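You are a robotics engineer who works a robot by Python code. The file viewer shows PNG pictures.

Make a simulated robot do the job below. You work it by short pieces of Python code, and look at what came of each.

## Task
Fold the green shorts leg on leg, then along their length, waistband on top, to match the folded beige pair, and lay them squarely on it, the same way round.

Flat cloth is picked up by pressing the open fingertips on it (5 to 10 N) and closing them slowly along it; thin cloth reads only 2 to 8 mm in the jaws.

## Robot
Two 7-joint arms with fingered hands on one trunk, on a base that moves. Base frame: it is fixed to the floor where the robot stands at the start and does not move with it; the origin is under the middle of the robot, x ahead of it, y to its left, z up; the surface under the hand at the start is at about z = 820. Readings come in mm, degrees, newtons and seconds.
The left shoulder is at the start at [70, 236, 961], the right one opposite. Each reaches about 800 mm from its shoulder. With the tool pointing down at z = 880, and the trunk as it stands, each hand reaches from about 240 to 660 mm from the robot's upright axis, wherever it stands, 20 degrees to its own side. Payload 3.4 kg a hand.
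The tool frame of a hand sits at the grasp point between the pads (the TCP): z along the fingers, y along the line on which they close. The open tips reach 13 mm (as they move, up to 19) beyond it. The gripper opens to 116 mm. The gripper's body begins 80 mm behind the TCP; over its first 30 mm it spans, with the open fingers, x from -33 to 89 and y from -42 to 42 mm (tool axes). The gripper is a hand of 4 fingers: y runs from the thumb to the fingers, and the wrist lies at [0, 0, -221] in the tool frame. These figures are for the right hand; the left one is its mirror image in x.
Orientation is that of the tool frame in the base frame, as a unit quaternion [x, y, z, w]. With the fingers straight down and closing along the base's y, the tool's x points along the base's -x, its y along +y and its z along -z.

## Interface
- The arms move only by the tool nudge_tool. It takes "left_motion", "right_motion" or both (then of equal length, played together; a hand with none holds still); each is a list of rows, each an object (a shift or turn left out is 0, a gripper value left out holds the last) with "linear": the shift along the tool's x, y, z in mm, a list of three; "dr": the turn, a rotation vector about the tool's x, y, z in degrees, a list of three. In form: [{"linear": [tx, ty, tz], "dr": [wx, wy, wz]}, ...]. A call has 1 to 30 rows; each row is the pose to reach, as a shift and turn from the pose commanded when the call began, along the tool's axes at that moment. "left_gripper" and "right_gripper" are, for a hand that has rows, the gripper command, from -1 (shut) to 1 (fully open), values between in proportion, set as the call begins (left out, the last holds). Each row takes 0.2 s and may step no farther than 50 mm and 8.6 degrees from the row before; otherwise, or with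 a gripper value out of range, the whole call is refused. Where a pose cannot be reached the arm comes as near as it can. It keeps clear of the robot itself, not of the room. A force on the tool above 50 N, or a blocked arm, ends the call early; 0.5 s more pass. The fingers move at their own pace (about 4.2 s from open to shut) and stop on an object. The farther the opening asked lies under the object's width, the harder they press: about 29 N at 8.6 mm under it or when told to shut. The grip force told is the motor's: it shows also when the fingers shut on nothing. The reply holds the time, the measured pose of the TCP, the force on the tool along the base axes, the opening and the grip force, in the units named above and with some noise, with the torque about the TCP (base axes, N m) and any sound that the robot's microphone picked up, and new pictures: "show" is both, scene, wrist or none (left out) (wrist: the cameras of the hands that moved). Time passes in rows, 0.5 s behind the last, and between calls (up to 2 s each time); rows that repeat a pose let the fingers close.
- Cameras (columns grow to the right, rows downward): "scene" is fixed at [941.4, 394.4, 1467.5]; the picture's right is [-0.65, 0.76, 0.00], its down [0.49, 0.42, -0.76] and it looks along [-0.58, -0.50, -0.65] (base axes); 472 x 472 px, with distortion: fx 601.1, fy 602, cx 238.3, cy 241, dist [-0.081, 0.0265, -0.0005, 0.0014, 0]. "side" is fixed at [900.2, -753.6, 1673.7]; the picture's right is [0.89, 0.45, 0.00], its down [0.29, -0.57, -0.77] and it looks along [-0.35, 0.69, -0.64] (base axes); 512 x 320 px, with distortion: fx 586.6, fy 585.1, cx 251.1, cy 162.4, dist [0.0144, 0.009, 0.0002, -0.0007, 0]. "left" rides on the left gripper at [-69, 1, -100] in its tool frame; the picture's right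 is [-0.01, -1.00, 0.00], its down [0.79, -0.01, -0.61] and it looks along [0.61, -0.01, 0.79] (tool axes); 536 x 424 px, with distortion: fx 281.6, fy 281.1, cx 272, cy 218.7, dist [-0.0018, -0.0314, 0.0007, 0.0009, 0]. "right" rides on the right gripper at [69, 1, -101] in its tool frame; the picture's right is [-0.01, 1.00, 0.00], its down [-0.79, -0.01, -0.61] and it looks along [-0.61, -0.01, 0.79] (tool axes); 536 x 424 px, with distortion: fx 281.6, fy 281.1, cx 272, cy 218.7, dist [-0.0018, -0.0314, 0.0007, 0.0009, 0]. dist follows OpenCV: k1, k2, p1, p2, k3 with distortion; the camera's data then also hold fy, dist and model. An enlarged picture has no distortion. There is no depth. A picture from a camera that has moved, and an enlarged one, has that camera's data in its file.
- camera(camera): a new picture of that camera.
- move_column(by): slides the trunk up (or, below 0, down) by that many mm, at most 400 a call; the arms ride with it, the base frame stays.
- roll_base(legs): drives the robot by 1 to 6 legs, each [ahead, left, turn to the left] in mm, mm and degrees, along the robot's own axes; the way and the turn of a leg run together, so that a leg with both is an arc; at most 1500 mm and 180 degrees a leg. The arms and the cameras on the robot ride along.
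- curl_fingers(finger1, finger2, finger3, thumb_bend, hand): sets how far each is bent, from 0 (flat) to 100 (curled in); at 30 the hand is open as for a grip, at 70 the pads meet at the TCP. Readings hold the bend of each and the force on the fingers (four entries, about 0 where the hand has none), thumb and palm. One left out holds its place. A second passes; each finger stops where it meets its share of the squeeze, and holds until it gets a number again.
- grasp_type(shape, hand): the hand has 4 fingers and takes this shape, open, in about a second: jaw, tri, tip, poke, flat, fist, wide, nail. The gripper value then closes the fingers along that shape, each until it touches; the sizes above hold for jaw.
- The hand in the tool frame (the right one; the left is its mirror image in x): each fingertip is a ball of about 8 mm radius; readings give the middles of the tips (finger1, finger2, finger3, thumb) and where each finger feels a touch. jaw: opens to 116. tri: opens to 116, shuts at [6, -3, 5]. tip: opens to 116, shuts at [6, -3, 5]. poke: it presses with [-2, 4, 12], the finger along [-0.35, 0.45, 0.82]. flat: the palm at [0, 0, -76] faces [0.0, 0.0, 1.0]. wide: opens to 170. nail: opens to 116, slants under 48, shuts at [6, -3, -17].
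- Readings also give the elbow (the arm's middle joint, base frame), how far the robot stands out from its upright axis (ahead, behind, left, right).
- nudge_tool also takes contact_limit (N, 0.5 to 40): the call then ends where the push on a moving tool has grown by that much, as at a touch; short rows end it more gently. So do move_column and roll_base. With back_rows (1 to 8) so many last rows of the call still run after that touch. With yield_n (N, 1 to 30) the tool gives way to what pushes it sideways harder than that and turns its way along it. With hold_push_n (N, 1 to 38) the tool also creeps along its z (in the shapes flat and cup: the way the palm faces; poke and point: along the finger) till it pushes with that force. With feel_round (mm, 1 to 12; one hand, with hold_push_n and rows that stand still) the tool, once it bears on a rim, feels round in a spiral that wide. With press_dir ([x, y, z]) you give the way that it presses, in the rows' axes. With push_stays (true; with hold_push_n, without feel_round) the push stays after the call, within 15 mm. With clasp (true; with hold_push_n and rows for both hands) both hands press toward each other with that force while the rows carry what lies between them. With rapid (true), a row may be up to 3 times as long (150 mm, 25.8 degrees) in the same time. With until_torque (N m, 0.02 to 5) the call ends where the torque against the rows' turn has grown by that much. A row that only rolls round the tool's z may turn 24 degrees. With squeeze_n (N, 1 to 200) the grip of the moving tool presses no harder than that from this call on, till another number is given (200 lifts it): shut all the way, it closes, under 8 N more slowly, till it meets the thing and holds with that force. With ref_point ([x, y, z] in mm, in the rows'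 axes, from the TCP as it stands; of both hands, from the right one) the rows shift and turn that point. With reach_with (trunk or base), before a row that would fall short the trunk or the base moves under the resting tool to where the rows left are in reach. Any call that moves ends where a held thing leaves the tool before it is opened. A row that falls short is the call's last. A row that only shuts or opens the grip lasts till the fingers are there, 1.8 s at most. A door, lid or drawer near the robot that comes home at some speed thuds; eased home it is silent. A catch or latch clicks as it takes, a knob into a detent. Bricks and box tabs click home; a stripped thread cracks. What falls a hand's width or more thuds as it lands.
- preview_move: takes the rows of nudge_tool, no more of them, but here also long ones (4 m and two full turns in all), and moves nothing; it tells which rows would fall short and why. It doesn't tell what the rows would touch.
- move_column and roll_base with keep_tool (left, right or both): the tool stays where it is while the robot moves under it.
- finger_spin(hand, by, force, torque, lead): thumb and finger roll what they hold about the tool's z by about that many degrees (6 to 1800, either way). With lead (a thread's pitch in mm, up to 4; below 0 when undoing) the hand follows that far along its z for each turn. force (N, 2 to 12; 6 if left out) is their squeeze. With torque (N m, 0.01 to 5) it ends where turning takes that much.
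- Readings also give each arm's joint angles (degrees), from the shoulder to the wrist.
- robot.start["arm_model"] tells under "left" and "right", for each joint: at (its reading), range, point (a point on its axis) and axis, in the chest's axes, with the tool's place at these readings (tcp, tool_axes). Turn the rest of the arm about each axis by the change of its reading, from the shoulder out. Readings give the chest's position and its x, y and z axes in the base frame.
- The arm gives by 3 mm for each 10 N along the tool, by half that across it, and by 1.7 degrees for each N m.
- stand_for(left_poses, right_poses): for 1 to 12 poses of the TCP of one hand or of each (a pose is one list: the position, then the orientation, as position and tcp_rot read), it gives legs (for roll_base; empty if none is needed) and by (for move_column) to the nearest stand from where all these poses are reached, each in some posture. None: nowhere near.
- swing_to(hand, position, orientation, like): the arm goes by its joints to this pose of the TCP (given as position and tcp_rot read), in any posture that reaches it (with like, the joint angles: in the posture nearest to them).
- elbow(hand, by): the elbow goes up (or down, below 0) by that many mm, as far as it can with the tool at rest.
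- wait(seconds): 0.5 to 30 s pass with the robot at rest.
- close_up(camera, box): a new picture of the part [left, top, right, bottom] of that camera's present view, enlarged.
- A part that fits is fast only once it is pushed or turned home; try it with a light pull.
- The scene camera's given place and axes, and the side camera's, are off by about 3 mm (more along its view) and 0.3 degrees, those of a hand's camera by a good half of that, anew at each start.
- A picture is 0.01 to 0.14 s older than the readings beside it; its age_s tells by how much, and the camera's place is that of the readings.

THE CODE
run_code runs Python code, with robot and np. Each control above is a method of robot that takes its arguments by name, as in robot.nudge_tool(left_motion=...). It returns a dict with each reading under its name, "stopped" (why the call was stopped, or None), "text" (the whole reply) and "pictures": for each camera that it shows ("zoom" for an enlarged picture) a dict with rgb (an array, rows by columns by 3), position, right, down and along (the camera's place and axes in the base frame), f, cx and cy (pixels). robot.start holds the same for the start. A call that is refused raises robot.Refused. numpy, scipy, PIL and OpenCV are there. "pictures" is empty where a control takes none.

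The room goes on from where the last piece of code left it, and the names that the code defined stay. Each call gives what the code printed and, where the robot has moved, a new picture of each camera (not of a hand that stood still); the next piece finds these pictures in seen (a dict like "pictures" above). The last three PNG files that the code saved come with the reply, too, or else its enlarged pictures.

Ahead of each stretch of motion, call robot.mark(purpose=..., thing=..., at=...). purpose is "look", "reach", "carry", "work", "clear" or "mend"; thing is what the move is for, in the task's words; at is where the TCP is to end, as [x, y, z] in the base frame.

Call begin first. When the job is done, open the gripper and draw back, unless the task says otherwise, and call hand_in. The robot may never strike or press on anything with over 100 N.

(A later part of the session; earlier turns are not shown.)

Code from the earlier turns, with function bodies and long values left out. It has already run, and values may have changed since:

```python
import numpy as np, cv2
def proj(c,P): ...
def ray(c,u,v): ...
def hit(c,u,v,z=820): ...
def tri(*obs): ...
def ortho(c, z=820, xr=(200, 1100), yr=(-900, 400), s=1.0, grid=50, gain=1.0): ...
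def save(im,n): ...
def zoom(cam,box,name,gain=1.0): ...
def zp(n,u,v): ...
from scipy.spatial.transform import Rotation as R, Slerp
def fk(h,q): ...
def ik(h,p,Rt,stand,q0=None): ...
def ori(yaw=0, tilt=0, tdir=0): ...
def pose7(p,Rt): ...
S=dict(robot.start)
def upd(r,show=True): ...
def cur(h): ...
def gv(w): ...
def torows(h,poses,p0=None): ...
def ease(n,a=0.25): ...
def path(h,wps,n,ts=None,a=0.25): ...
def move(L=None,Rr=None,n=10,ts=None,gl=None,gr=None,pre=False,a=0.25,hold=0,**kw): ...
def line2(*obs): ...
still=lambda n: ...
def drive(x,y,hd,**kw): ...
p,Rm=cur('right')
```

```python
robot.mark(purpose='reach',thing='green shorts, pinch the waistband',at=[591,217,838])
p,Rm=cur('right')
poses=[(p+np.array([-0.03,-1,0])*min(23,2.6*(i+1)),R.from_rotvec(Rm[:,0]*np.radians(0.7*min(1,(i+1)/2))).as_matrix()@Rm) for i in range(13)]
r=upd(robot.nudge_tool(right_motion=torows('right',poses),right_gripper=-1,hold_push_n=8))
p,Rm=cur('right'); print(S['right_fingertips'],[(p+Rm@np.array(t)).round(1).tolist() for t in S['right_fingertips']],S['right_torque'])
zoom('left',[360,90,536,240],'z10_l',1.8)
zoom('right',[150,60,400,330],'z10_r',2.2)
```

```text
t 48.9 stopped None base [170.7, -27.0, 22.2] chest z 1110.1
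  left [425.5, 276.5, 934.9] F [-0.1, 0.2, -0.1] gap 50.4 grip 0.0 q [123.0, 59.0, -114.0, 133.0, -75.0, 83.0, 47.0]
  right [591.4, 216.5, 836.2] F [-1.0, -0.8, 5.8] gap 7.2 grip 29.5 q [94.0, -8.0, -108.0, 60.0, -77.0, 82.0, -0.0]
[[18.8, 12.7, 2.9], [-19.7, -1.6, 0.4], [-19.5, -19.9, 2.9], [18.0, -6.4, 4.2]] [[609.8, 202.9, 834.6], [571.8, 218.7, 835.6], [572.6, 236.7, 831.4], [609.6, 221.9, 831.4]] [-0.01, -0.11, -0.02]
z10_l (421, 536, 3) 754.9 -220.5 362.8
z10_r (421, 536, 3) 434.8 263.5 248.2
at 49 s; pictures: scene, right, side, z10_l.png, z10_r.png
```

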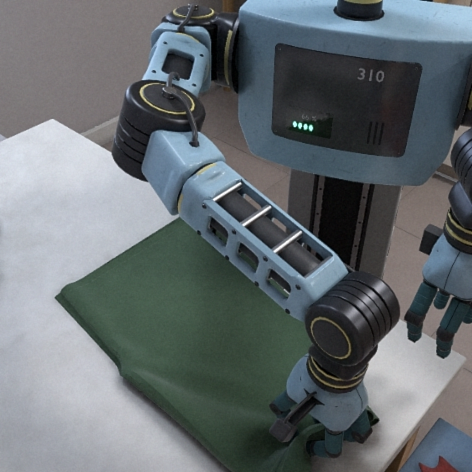

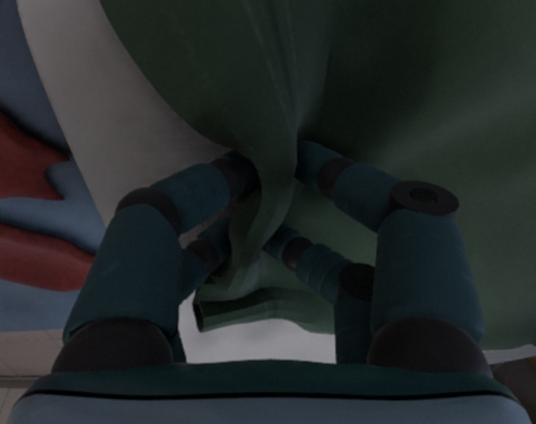

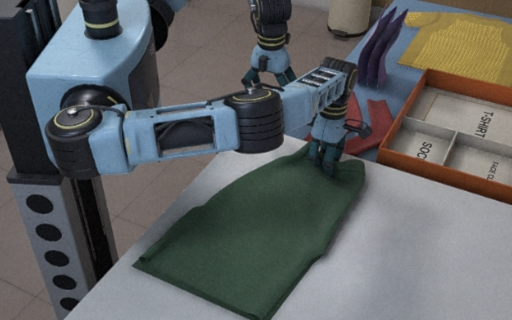

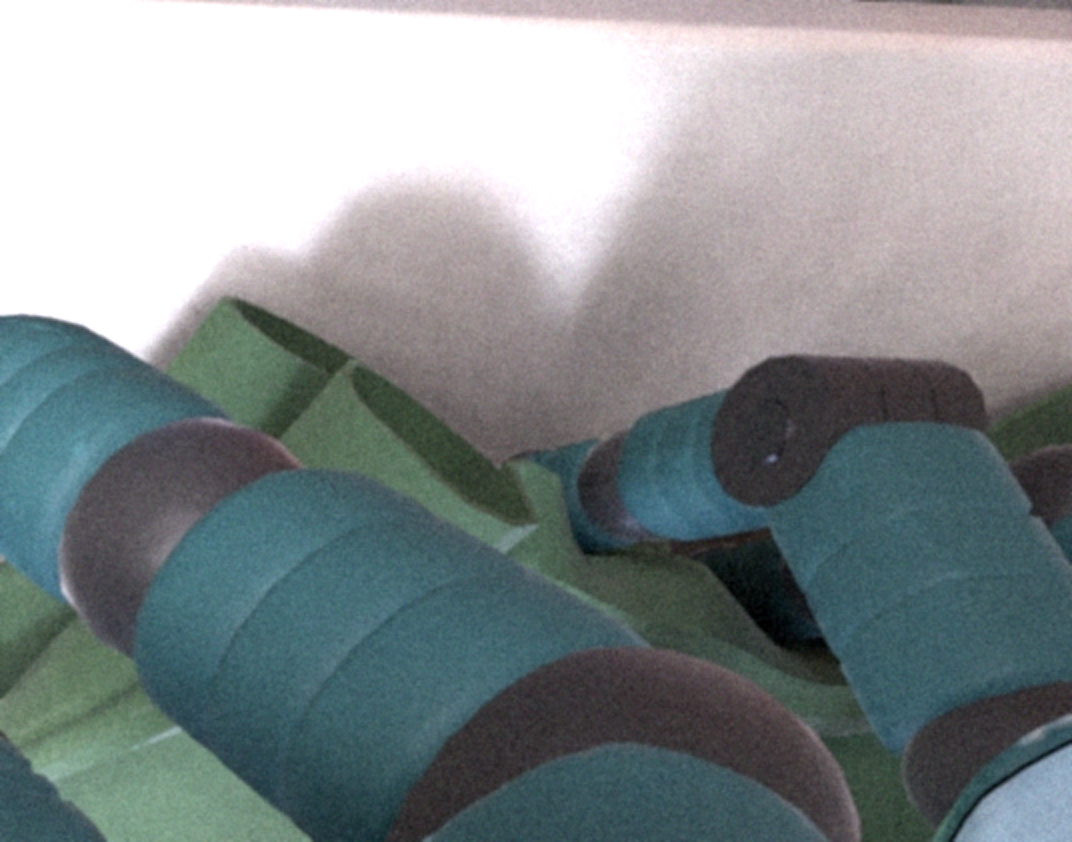

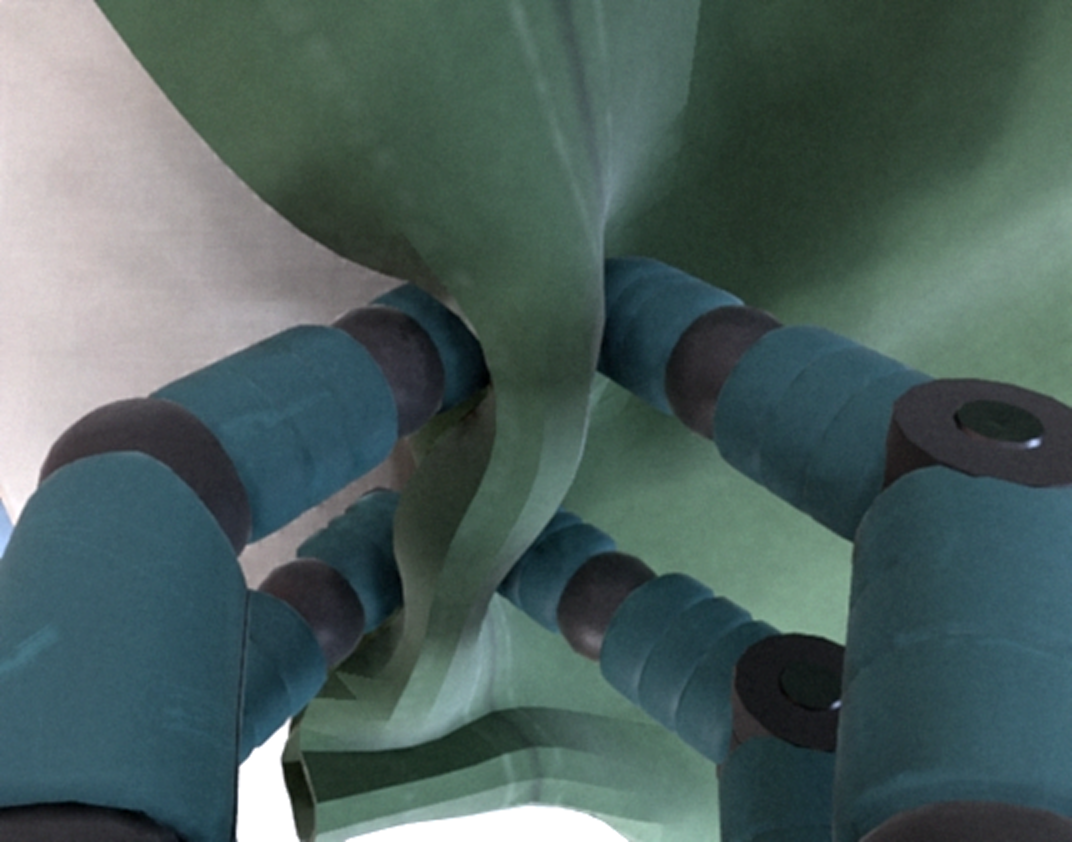

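```python
robot.mark(purpose='work',thing='green shorts, fold the waistband over onto the legs',at=[577,-248,862])
Rw=[([590,200,880],ori(178,0,88)),([587,140,945],ori(178,8,88)),([584,50,1000],ori(178,18,88))]
r=move(Rr=Rw,n=12,pre=True)
if 'every row' in r['text']: move(Rr=Rw,n=12)
im=robot.camera(camera='left')['pictures']['left']; save(cv2.resize(np.clip(im['rgb']*1.5,0,255).astype(np.uint8),None,fx=2,fy=2,interpolation=cv2.INTER_CUBIC),'l.png')
zoom('scene',[100,150,400,450],'z11_sc',1.6)
```

```text
every row is in reach
right fingertips at the last pose, as now bent (base frame): [[602.0, 38.0, 990.0], [564.0, 52.0, 996.0], [565.0, 70.0, 1001.0], [602.0, 56.0, 995.0]]
t 51.7 stopped None base [170.6, -27.0, 22.2] chest z 1109.6
  left [426.0, 276.1, 934.9] F [0.5, 0.2, 0.1] gap 50.4 grip 0.0 q [123.0, 59.0, -114.0, 133.0, -75.0, 83.0, 47.0]
  right [583.5, 49.4, 997.1] F [-0.4, 0.4, -1.9] gap 6.0 grip 29.2 q [112.0, 49.0, -95.0, 121.0, -73.0, 75.0, 6.0]
z11_sc (472, 472, 3) 932.1 217.7 142.6
at 52 s; pictures: scene, right, side, l.png, z11_sc.png
```

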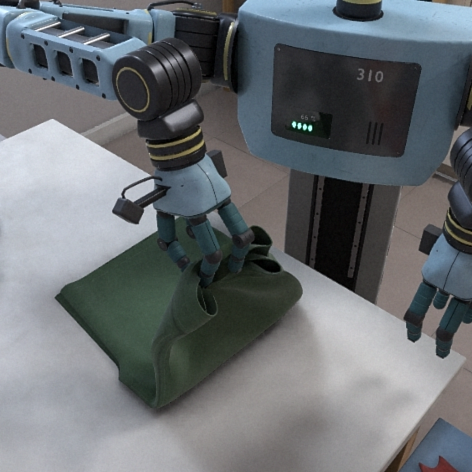

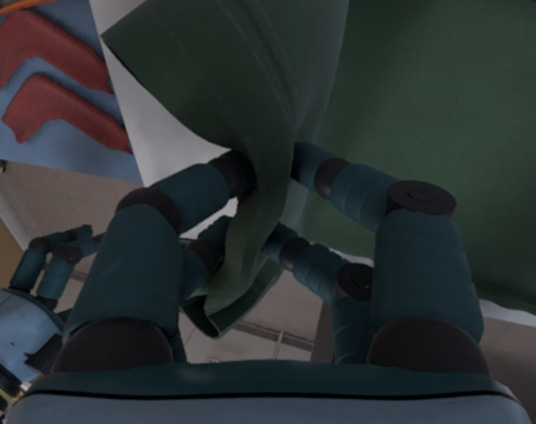

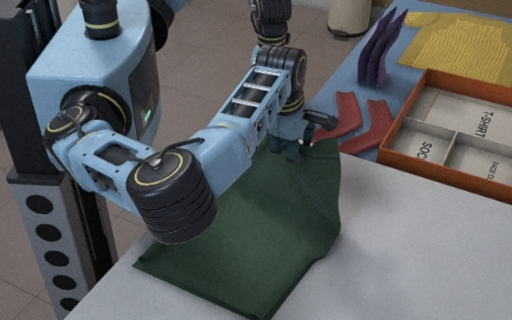

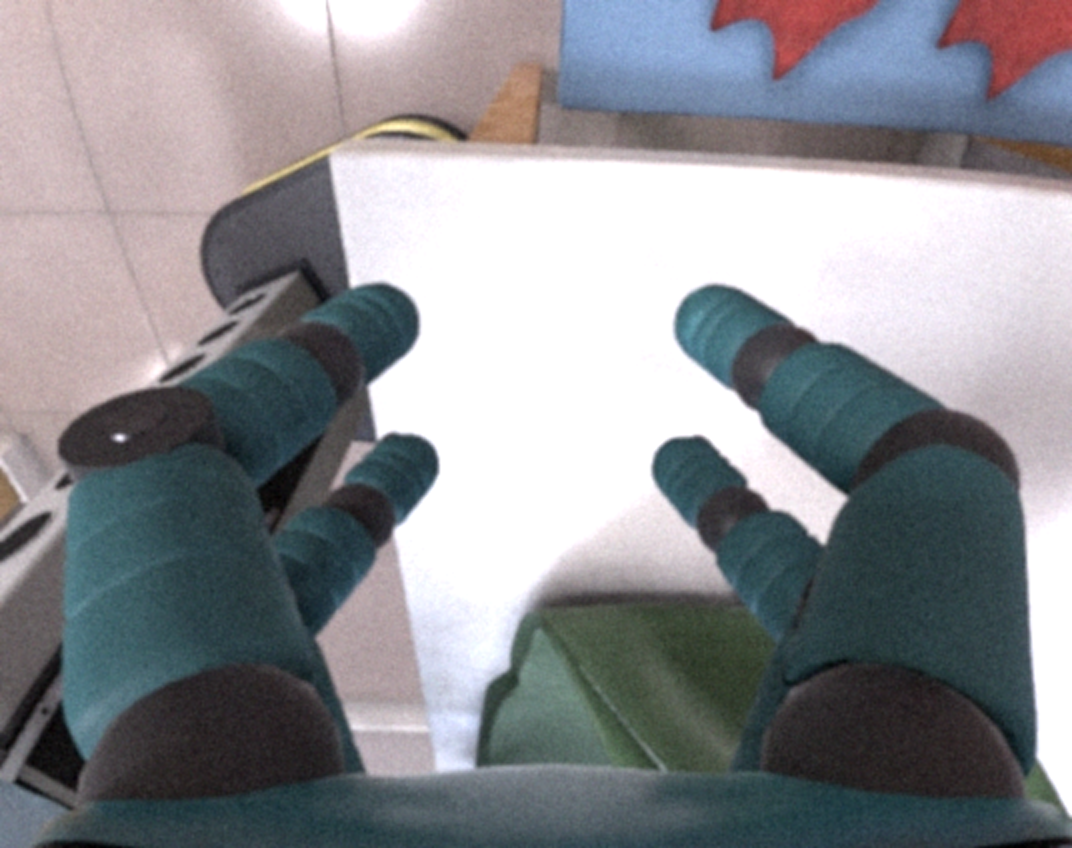

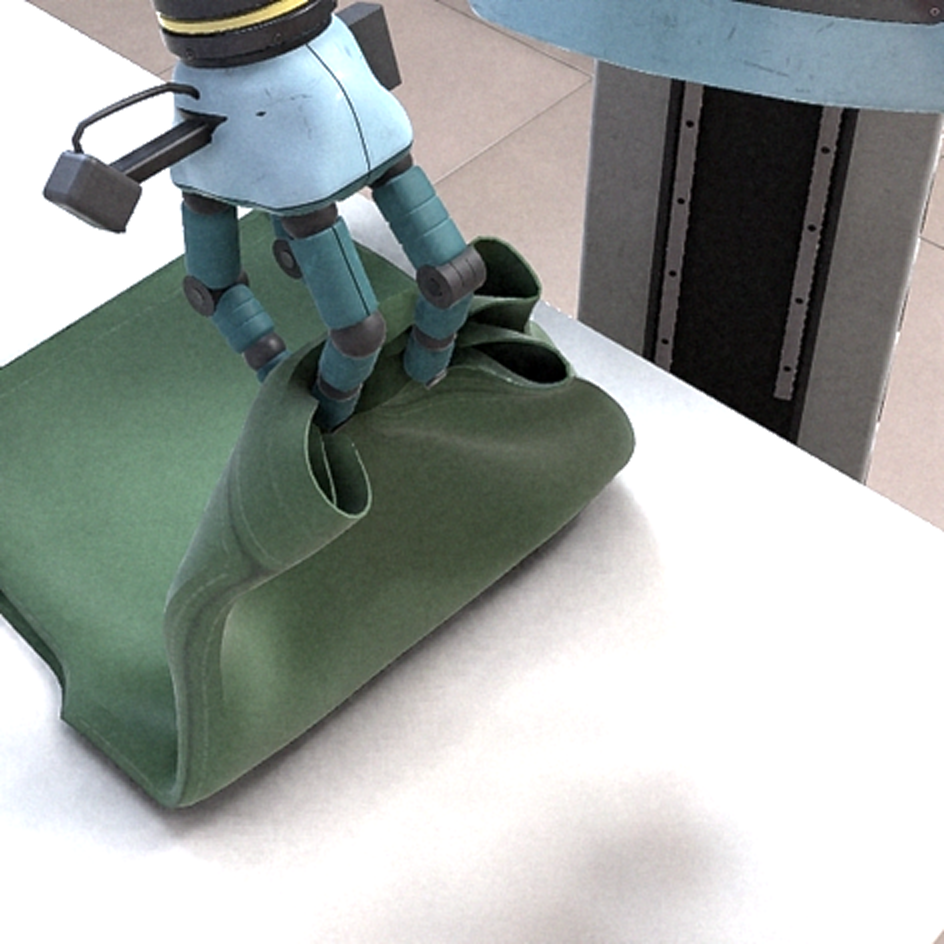

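```python
Rw=[([582,-25,1018],ori(178,26,88)),([580,-110,995],ori(178,36,88)),([578,-190,935],ori(178,47,88)),([577,-242,868],ori(178,58,88))]
r=move(Rr=Rw,n=18,pre=True)
if 'every row' in r['text']: move(Rr=Rw,n=18)
zoom('scene',[0,130,300,430],'z12_sc',1.6)
zoom('side',[120,160,360,320],'z12_sd',1.6)
```

```text
every row is in reach
right fingertips at the last pose, as now bent (base frame): [[595.0, -245.0, 855.0], [558.0, -238.0, 868.0], [558.0, -227.0, 883.0], [595.0, -235.0, 870.0]]
t 56.3 stopped None base [170.7, -27.0, 22.2] chest z 1110.4
  left [426.4, 275.5, 934.9] F [0.2, 0.2, 0.3] gap 50.4 grip 0.0 q [123.0, 59.0, -114.0, 133.0, -75.0, 83.0, 47.0]
  right [576.7, -241.3, 866.8] F [-0.4, 1.4, 0.1] gap 5.8 grip 28.8 q [110.0, 131.0, -123.0, 119.0, -51.0, 71.0, -89.0]
z12_sc (472, 472, 3) 927.7 376.1 173.9
z12_sd (320, 512, 3) 1171.8 278.0 4.6
at 56 s; pictures: scene, right, side, z12_sc.png, z12_sd.png
```

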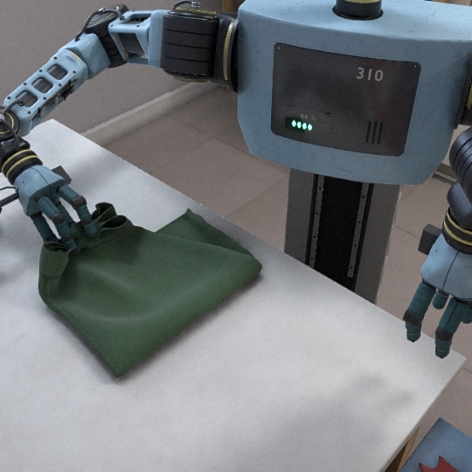

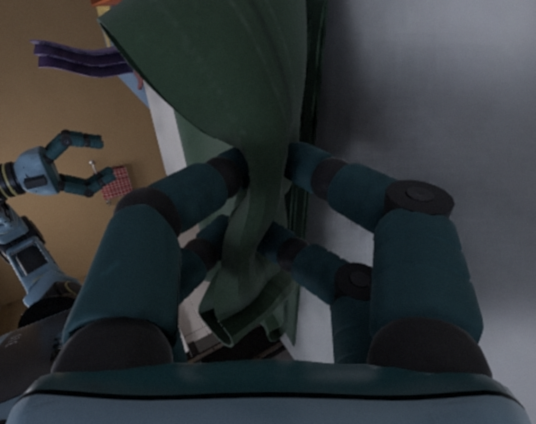

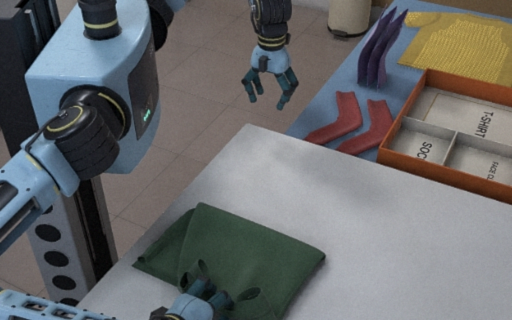

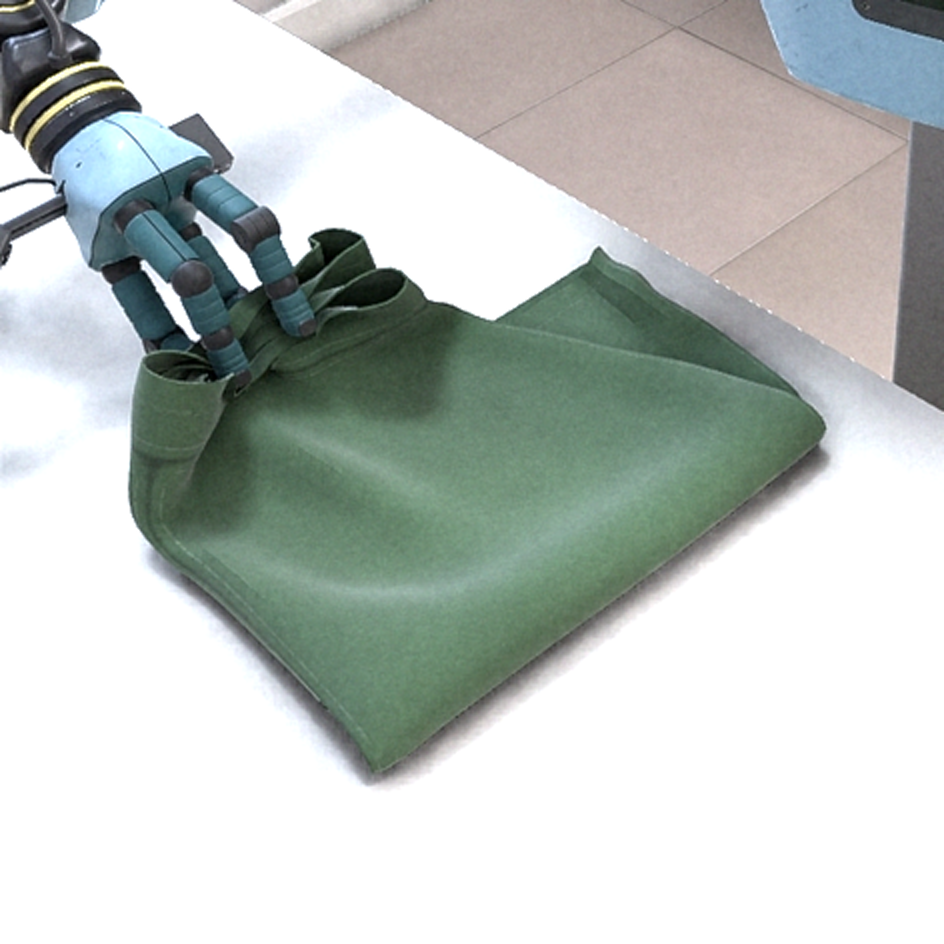

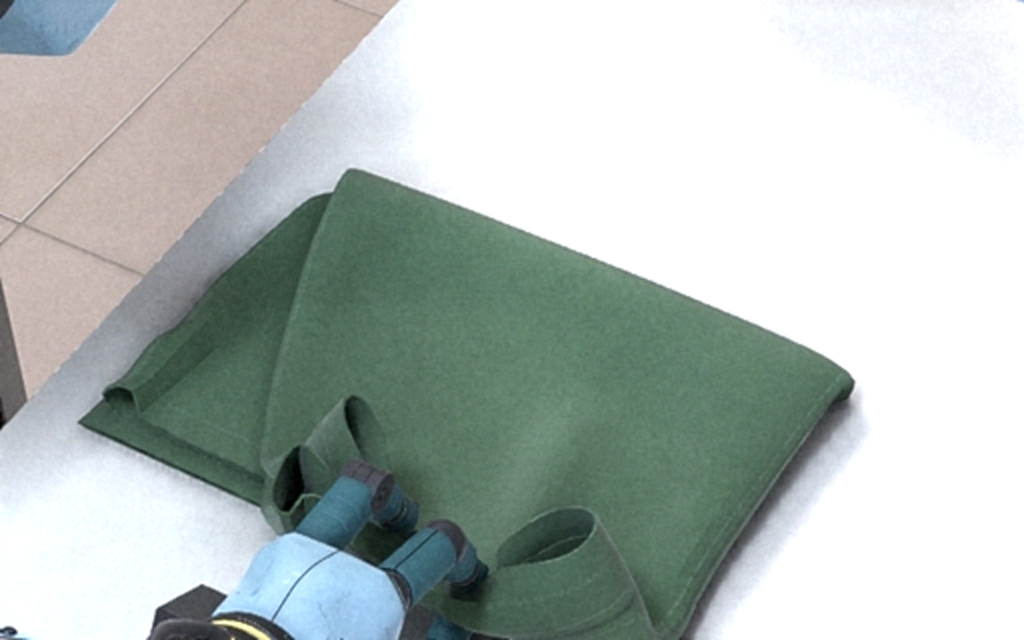

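```python
print('fold far',tri(zp('z12_sc',378,770),zp('z12_sd',853,385)))
print('fold near',tri(zp('z12_sc',824,428),zp('z12_sd',348,171)))
print('hem corner',hit(*zp('z12_sd',80,423),826))
P5=dict(seen)
a=ortho(P5['side'],z=835,xr=(320,760),yr=(-400,100),s=1.5,gain=1.5);b=ortho(P5['scene'],z=835,xr=(320,760),yr=(-400,100),s=1.5,gain=1.5)
save(np.hstack([a,b]),'o2.png')
```

```text
fold far (array([687.81600876, -31.89197366, 836.42186841]), [3.176822442610405, 3.1768224426102853])
fold near (array([407.39891645, -19.74831789, 842.29133581]), [0.48390690464072195, 0.4839069046408183])
hem corner [ 374.23654295 -209.69269159  826.        ]
at 56 s; pictures: o2.png
```

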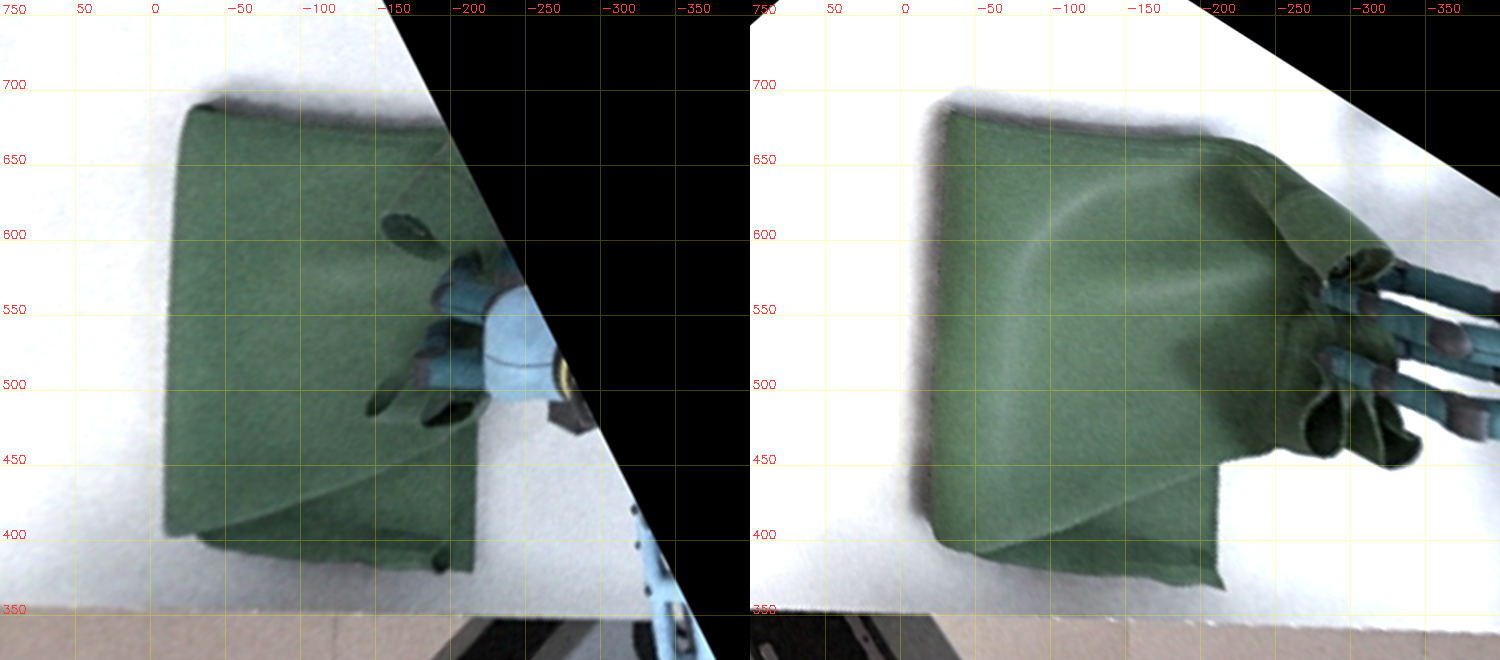

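```python
robot.mark(purpose='clear',thing='green shorts, let the waistband go and draw back',at=[577,-335,915])
Rw=[([577,-250,872],ori(178,54,88)),([576,-280,872],ori(178,33,88)),([575,-325,868],ori(178,10,88)),([576,-345,885],ori(178,3,88)),([580,-340,925],ori(178,0,88))]
ts=[0,.33,.55,.75,.86,1]
r=move(Rr=Rw,n=20,ts=ts,a=0.1,pre=True)
if 'every row' in r['text']: move(Rr=Rw,n=20,ts=ts,a=0.1,gr=gv(64))
zoom('scene',[0,130,300,430],'z13_sc',1.6)
```

```text
every row is in reach
right fingertips at the last pose, as now bent (base frame): [[598.0, -352.0, 923.0], [561.0, -336.0, 925.0], [561.0, -317.0, 922.0], [598.0, -334.0, 920.0]]
t 60.8 stopped None base [170.7, -27.0, 22.2] chest z 1109.2
  left [426.2, 275.4, 935.0] F [0.0, 0.4, -0.2] gap 50.4 grip 0.1 q [123.0, 59.0, -114.0, 133.0, -75.0, 83.0, 47.0]
  right [579.4, -339.9, 925.1] F [-0.5, -0.2, -0.2] gap 65.3 grip 0.1 q [93.0, 120.0, -84.0, 134.0, -85.0, 97.0, -52.0]
z13_sc (472, 472, 3) 927.7 376.1 173.9
at 61 s; pictures: scene, right, side, z13_sc.png
```

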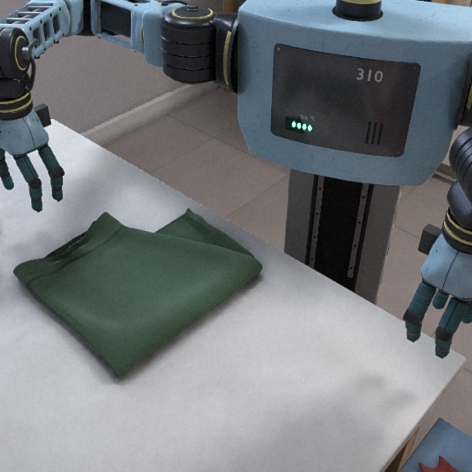

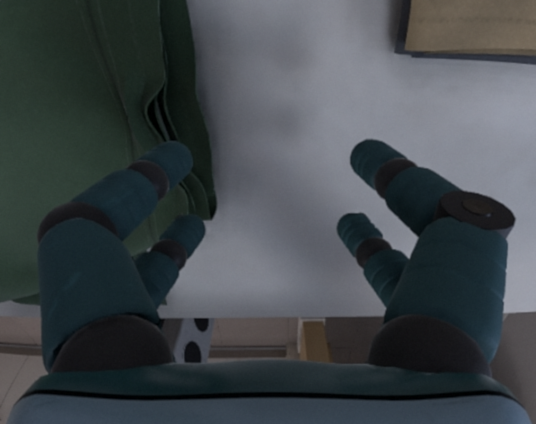

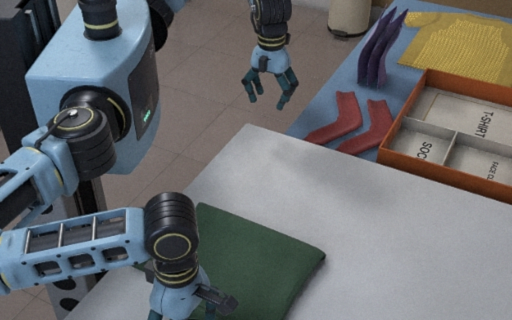

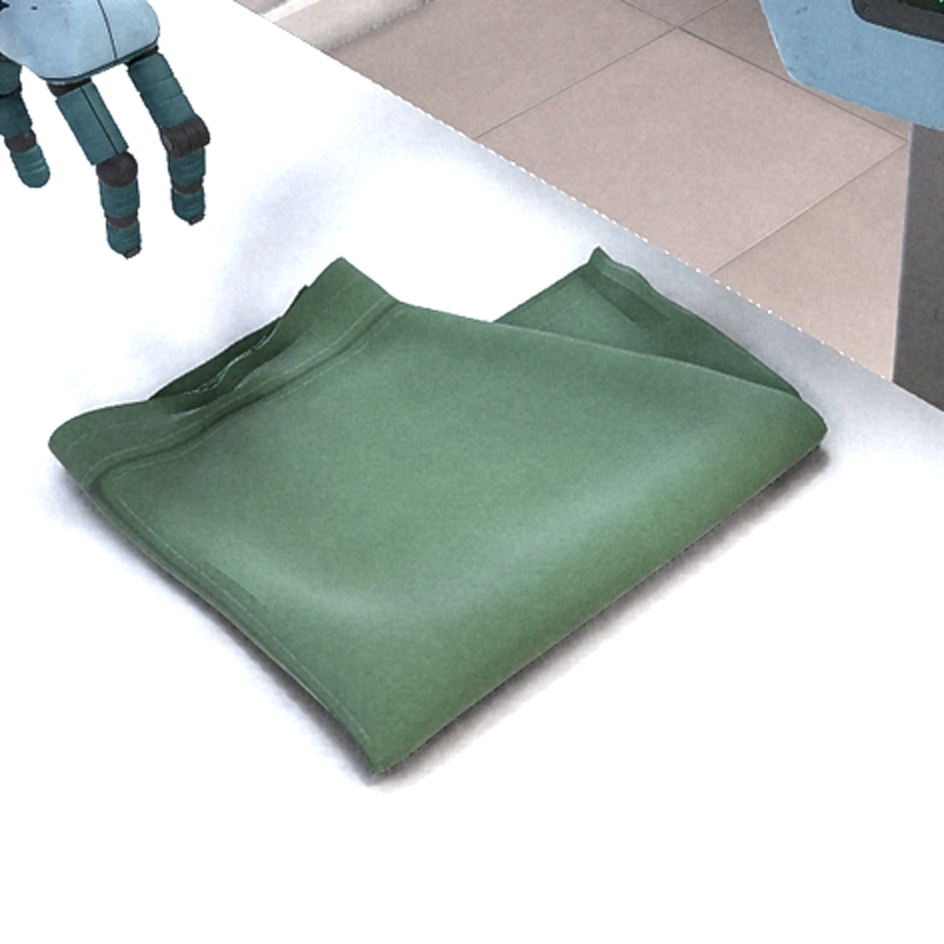

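```python
P6=dict(seen)
zoom('right',[370,0,536,110],'z14_b',2.0)
zoom('right',[60,0,280,260],'z14_g',2.4)
a=ortho(P6['right'],z=835,xr=(320,760),yr=(-520,20),s=1.4,gain=2);b=ortho(P6['scene'],z=835,xr=(320,760),yr=(-400,100),s=1.4,gain=1.5)
save(np.hstack([a,b]),'o2.png')
```

```text
z14_b (421, 536, 3) 755.6 -263.7 690.0
z14_g (421, 536, 3) 430.7 434.6 357.0
at 61 s; pictures: z14_b.png, z14_g.png, o2.png
```

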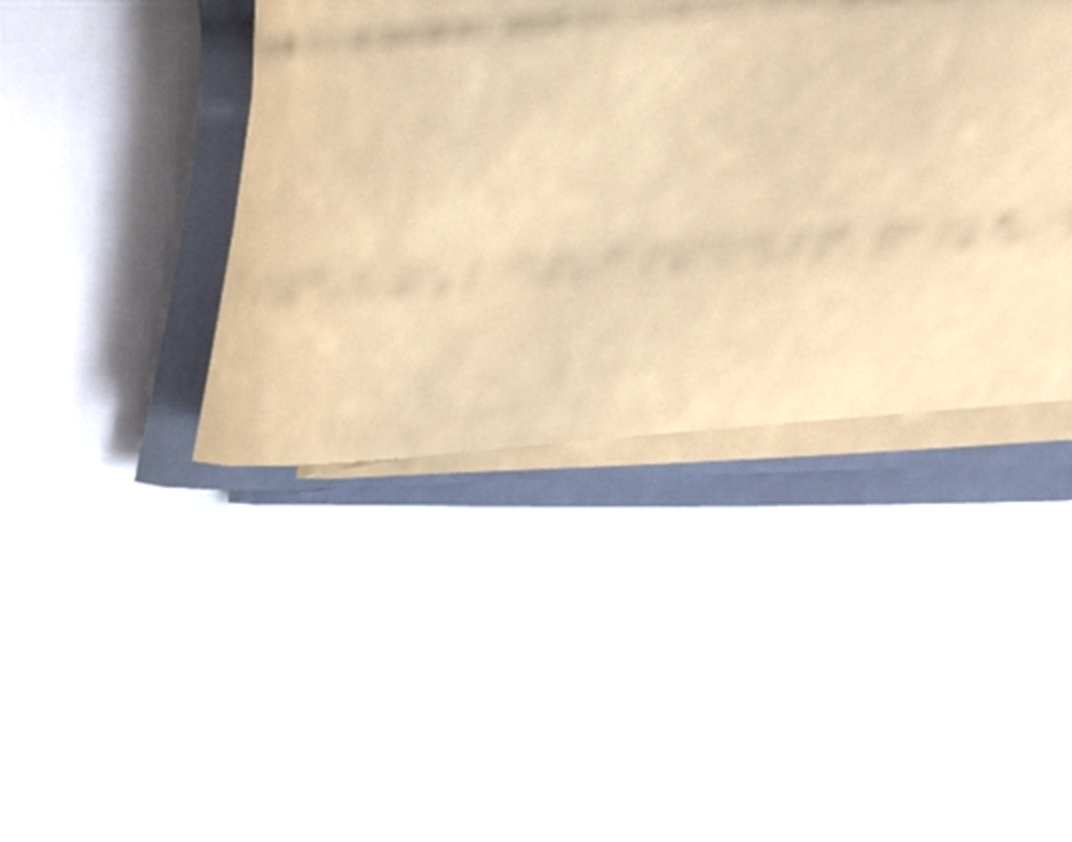

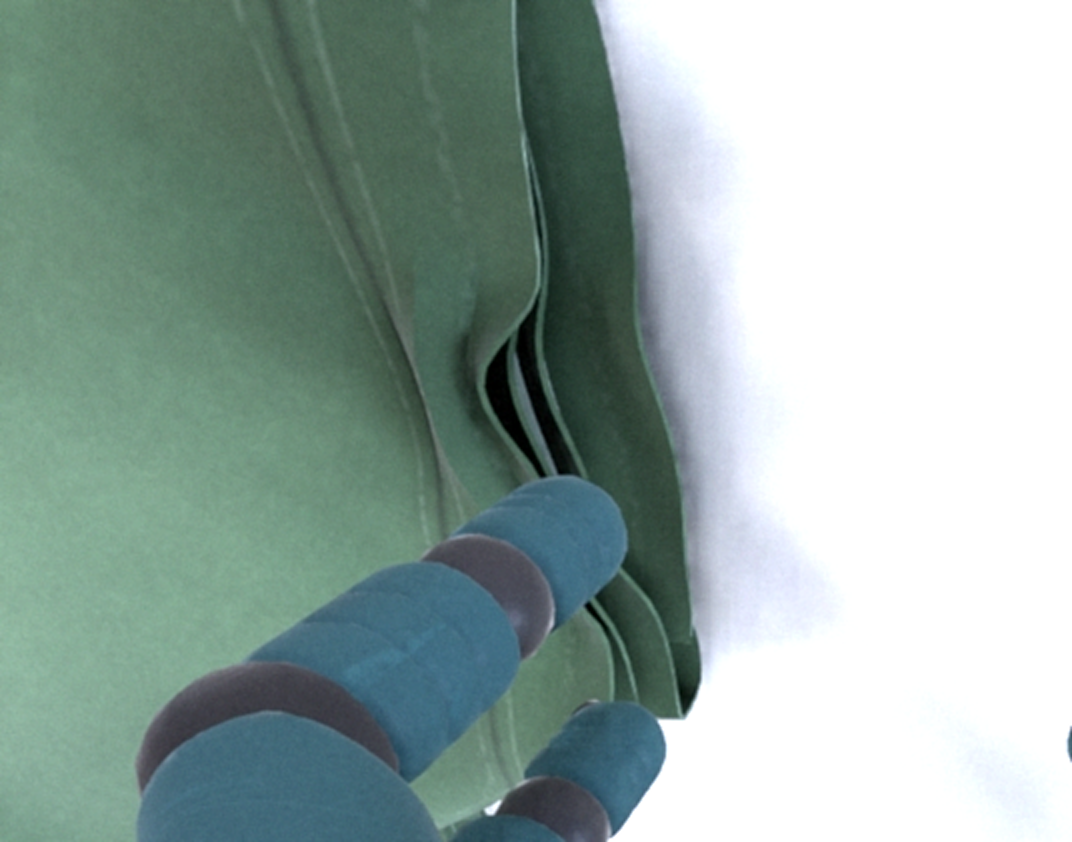

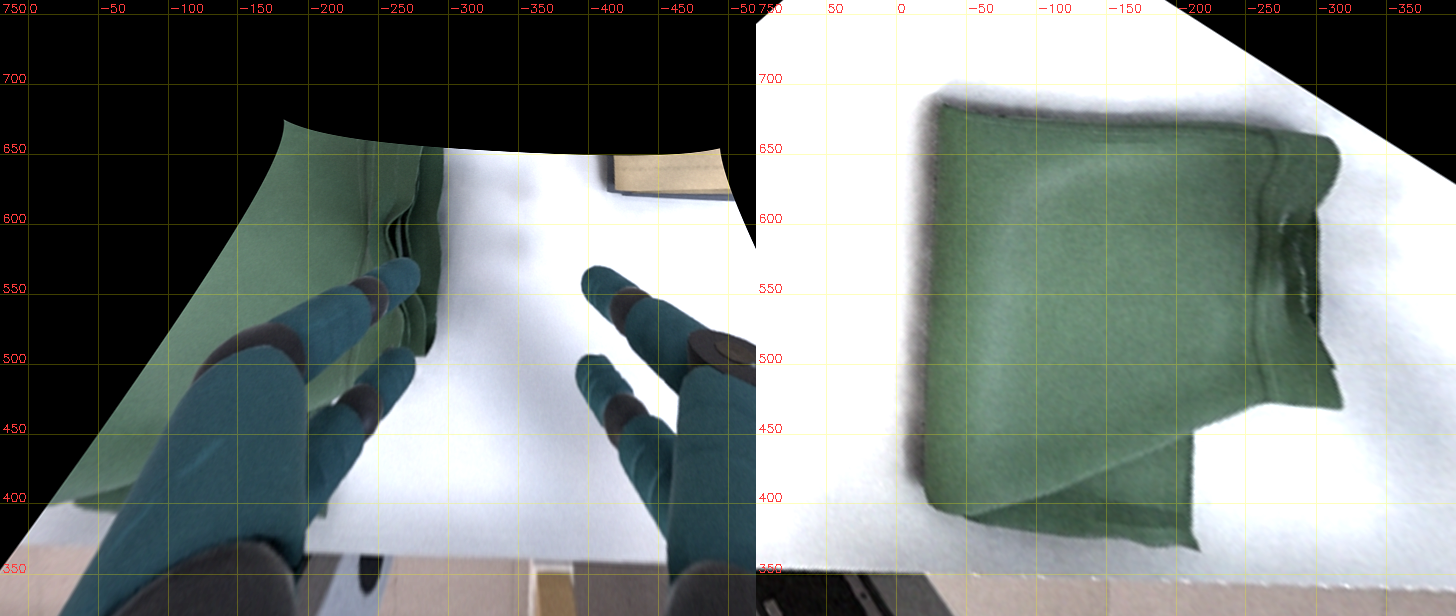

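```python
print('beige waist corner',tri(zp('z14_b',193,460),zp('z_beige2',905,297)),tri(zp('z14_b',297,478),zp('z_beige2',855,277)))
print('grey waist corner',tri(zp('z14_b',136,481),zp('z_beige2',925,246)))
def chk(h,seq,st,q):
    for p,o in seq:
        q,e=ik(h,p,o,st,q); print('  ',h,p,q.round(),round(e,1))
    return q
def front(st,lx,ly,z):
    Rb=R.from_euler('z',st[2],degrees=True).as_matrix(); return (Rb@[lx,ly,0]+[st[0],st[1],z]).round()
for cz in (1200,1260):
    st=(170.7,-27,22.2,cz); st2=(290,-375,-5,cz); print(cz)
    q=chk('right',[([632,-42,842],ori(178,12,-92)),(front(st,305,-150,1110),ori(117))],st,S['right_joint angles'])
    chk('right',[([700,-550,1000],ori(90)),([865,-550,868],ori(90))],st2,q)
    for y0 in (0,-180):
        q=chk('left',[([452,-36,842],ori(178+y0,12,-92)),(front(st,290,30,1110),ori(117+y0))],st,S['left_joint angles'])
        chk('left',[([700,-370,1000],ori(90+y0)),([865,-370,868],ori(90+y0))],st2,q)
r=robot.stand_for(left_poses=[pose7([865,-370,868],ori(90)),pose7([600,-370,1080],ori(90))],right_poses=[pose7([865,-550,868],ori(90)),pose7([600,-550,1080],ori(90))]); print(r['text'])
```

```text
beige waist corner (array([ 624.62445426, -419.16132798,  842.42963408]), [2.2679175393006075, 2.267917539300692]) (array([ 621.931706  , -432.33139701,  837.58464024]), [1.9568984056226344, 1.9568984056225494])
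grey waist corner (array([ 620.92934711, -419.40255274,  826.63387847]), [2.2057920850621864, 2.205792085062351])
1200
   right [632, -42, 842] [  73.   41.  -95.  102. -106.   89.   -3.] 0.0
   right [ 510.  -51. 1110.] [105.  54. -77. 133. -65. 102.  78.] 0.0
   right [700, -550, 1000] [ 93.  45. -90. 112. -87.  91.  63.] 0.0
   right [865, -550, 868] [ 80.  15. -95.  52. -92.  78.  32.] 0.0
   left [452, -36, 842] [ 111.  -16. -129.  105.  -73.   31.  171.] 0.0
   left [ 428.  110. 1110.] [129.  26. -97. 122. -55.  81.  95.] 0.0
   left [700, -370, 1000] [ 115.   23. -112.  106.  -71.   73.   81.] 0.0
   left [865, -370, 868] [  89.    4. -116.   50.  -73.   70.   48.] 0.0
   left [452, -36, 842] [  89.   -3. -115.  105.  -96.   54.   -6.] 0.0
   left [ 428.  110. 1110.] [108.  26. -79. 122. -66.  96. -76.] 0.0
   left [700, -370, 1000] [ 97.  27. -94. 106. -84.  88. -96.] 0.0
   left [865, -370, 868] [  82.    6.  -99.   50.  -89.   77. -131.] 0.0
1260
   right [632, -42, 842] [  67.   38.  -97.   95. -112.   83.   -4.] 0.0
   right [ 510.  -51. 1110.] [ 93.  55. -77. 138. -77.  99.  79.] 0.0
   right [700, -550, 1000] [ 83.  45. -89. 112. -96.  88.  62.] 0.0
   right [865, -550, 868] [ 72.  11. -92.  42. -98.  74.  28.] 0.0
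   left [452, -36, 842] [ 103.  -22. -137.   97.  -76.   26.  171.] 2.5
   left [ 428.  110. 1110.] [ 129.   24. -107.  127.  -60.   71.   97.] 0.0
   left [700, -370, 1000] [ 113.   19. -121.  106.  -73.   63.   82.] 0.0
   left [865, -370, 868] [  82.   -1. -120.   39.  -71.   65.   43.] 0.0
   left [452, -36, 842] [  82.   -5. -121.   98. -101.   49.   -7.] 0.0
   left [ 428.  110. 1110.] [107.  27. -89. 127. -73.  88. -76.] 0.0
   left [700, -370, 1000] [  95.   26. -102.  106.  -88.   79.  -95.] 0.0
   left [865, -370, 868] [  76.    1. -104.   39.  -88.   71. -136.] 0.0
legs: [[75.0, -300.0, 0.0], [0.0, 0.0, -30.0]]
by: 0.0
at 61 s; pictures: scene, side
```

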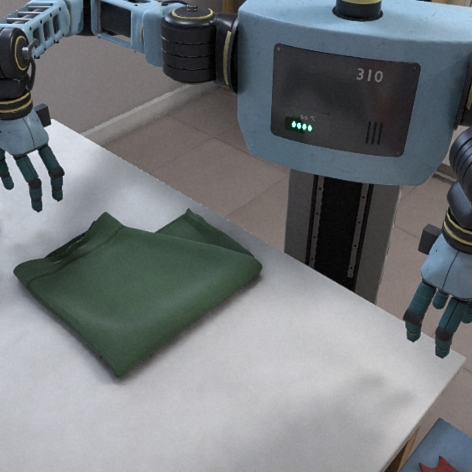

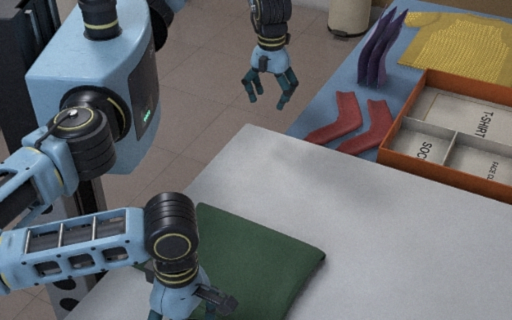

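```python
Lw=[([440,120,925],ori(45,6,-92)),([452,-30,885],ori(-2.3,12,-92.3))]
Rw=[([610,-190,920],ori(178,6,-92)),([632,-37,885],ori(177.7,12,-92.3))]
r=move(L=Lw,Rr=Rw,n=16,ts=[0,.5,1],pre=True)
```

```text
every row is in reach
left fingertips at the last pose, as now bent (base frame): [[472.0, 1.0, 874.0], [434.0, 3.0, 874.0], [431.0, -62.0, 887.0], [469.0, -63.0, 887.0]]
right fingertips at the last pose, as now bent (base frame): [[648.0, -79.0, 887.0], [611.0, -76.0, 887.0], [613.0, 2.0, 871.0], [650.0, 1.0, 870.0]]
at 61 s; pictures: scene, side
```

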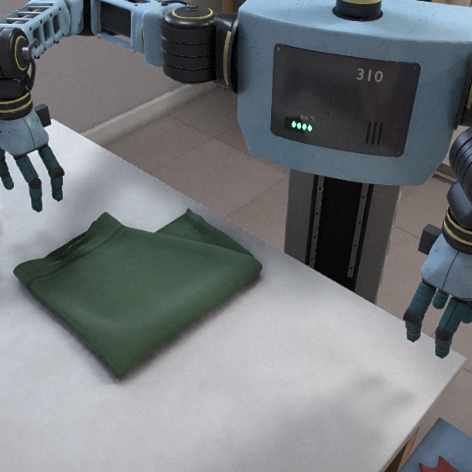

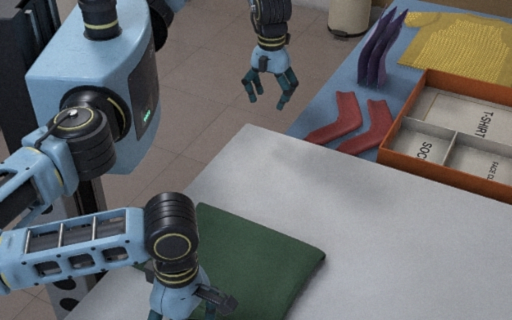

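```python
robot.mark(purpose='reach',thing='folded green shorts, fold edge with both hands',at=[632,-40,842])
move(L=Lw,Rr=Rw,n=16,ts=[0,.5,1],gl=gv(40),gr=gv(40))
P7=dict(seen)
zoom('right',[130,40,420,330],'z15_r',2.0)
zoom('left',[130,40,420,330],'z15_l',1.7)
```

```text
t 65.2 stopped None base [170.7, -27.0, 22.2] chest z 1110.3
  left [451.6, -29.4, 884.1] F [-0.8, 0.5, 0.1] gap 41.0 grip 0.0 q [103.0, 4.0, -100.0, 114.0, -80.0, 64.0, -7.0]
  right [631.1, -37.9, 884.0] F [-0.5, -0.6, -0.2] gap 39.4 grip 0.0 q [89.0, 44.0, -90.0, 110.0, -91.0, 102.0, 0.0]
z15_r (421, 536, 3) 402.7 263.9 260.6
z15_l (421, 536, 3) 402.7 263.9 260.6
at 65 s; pictures: scene, right, left, side, z15_r.png, z15_l.png
```

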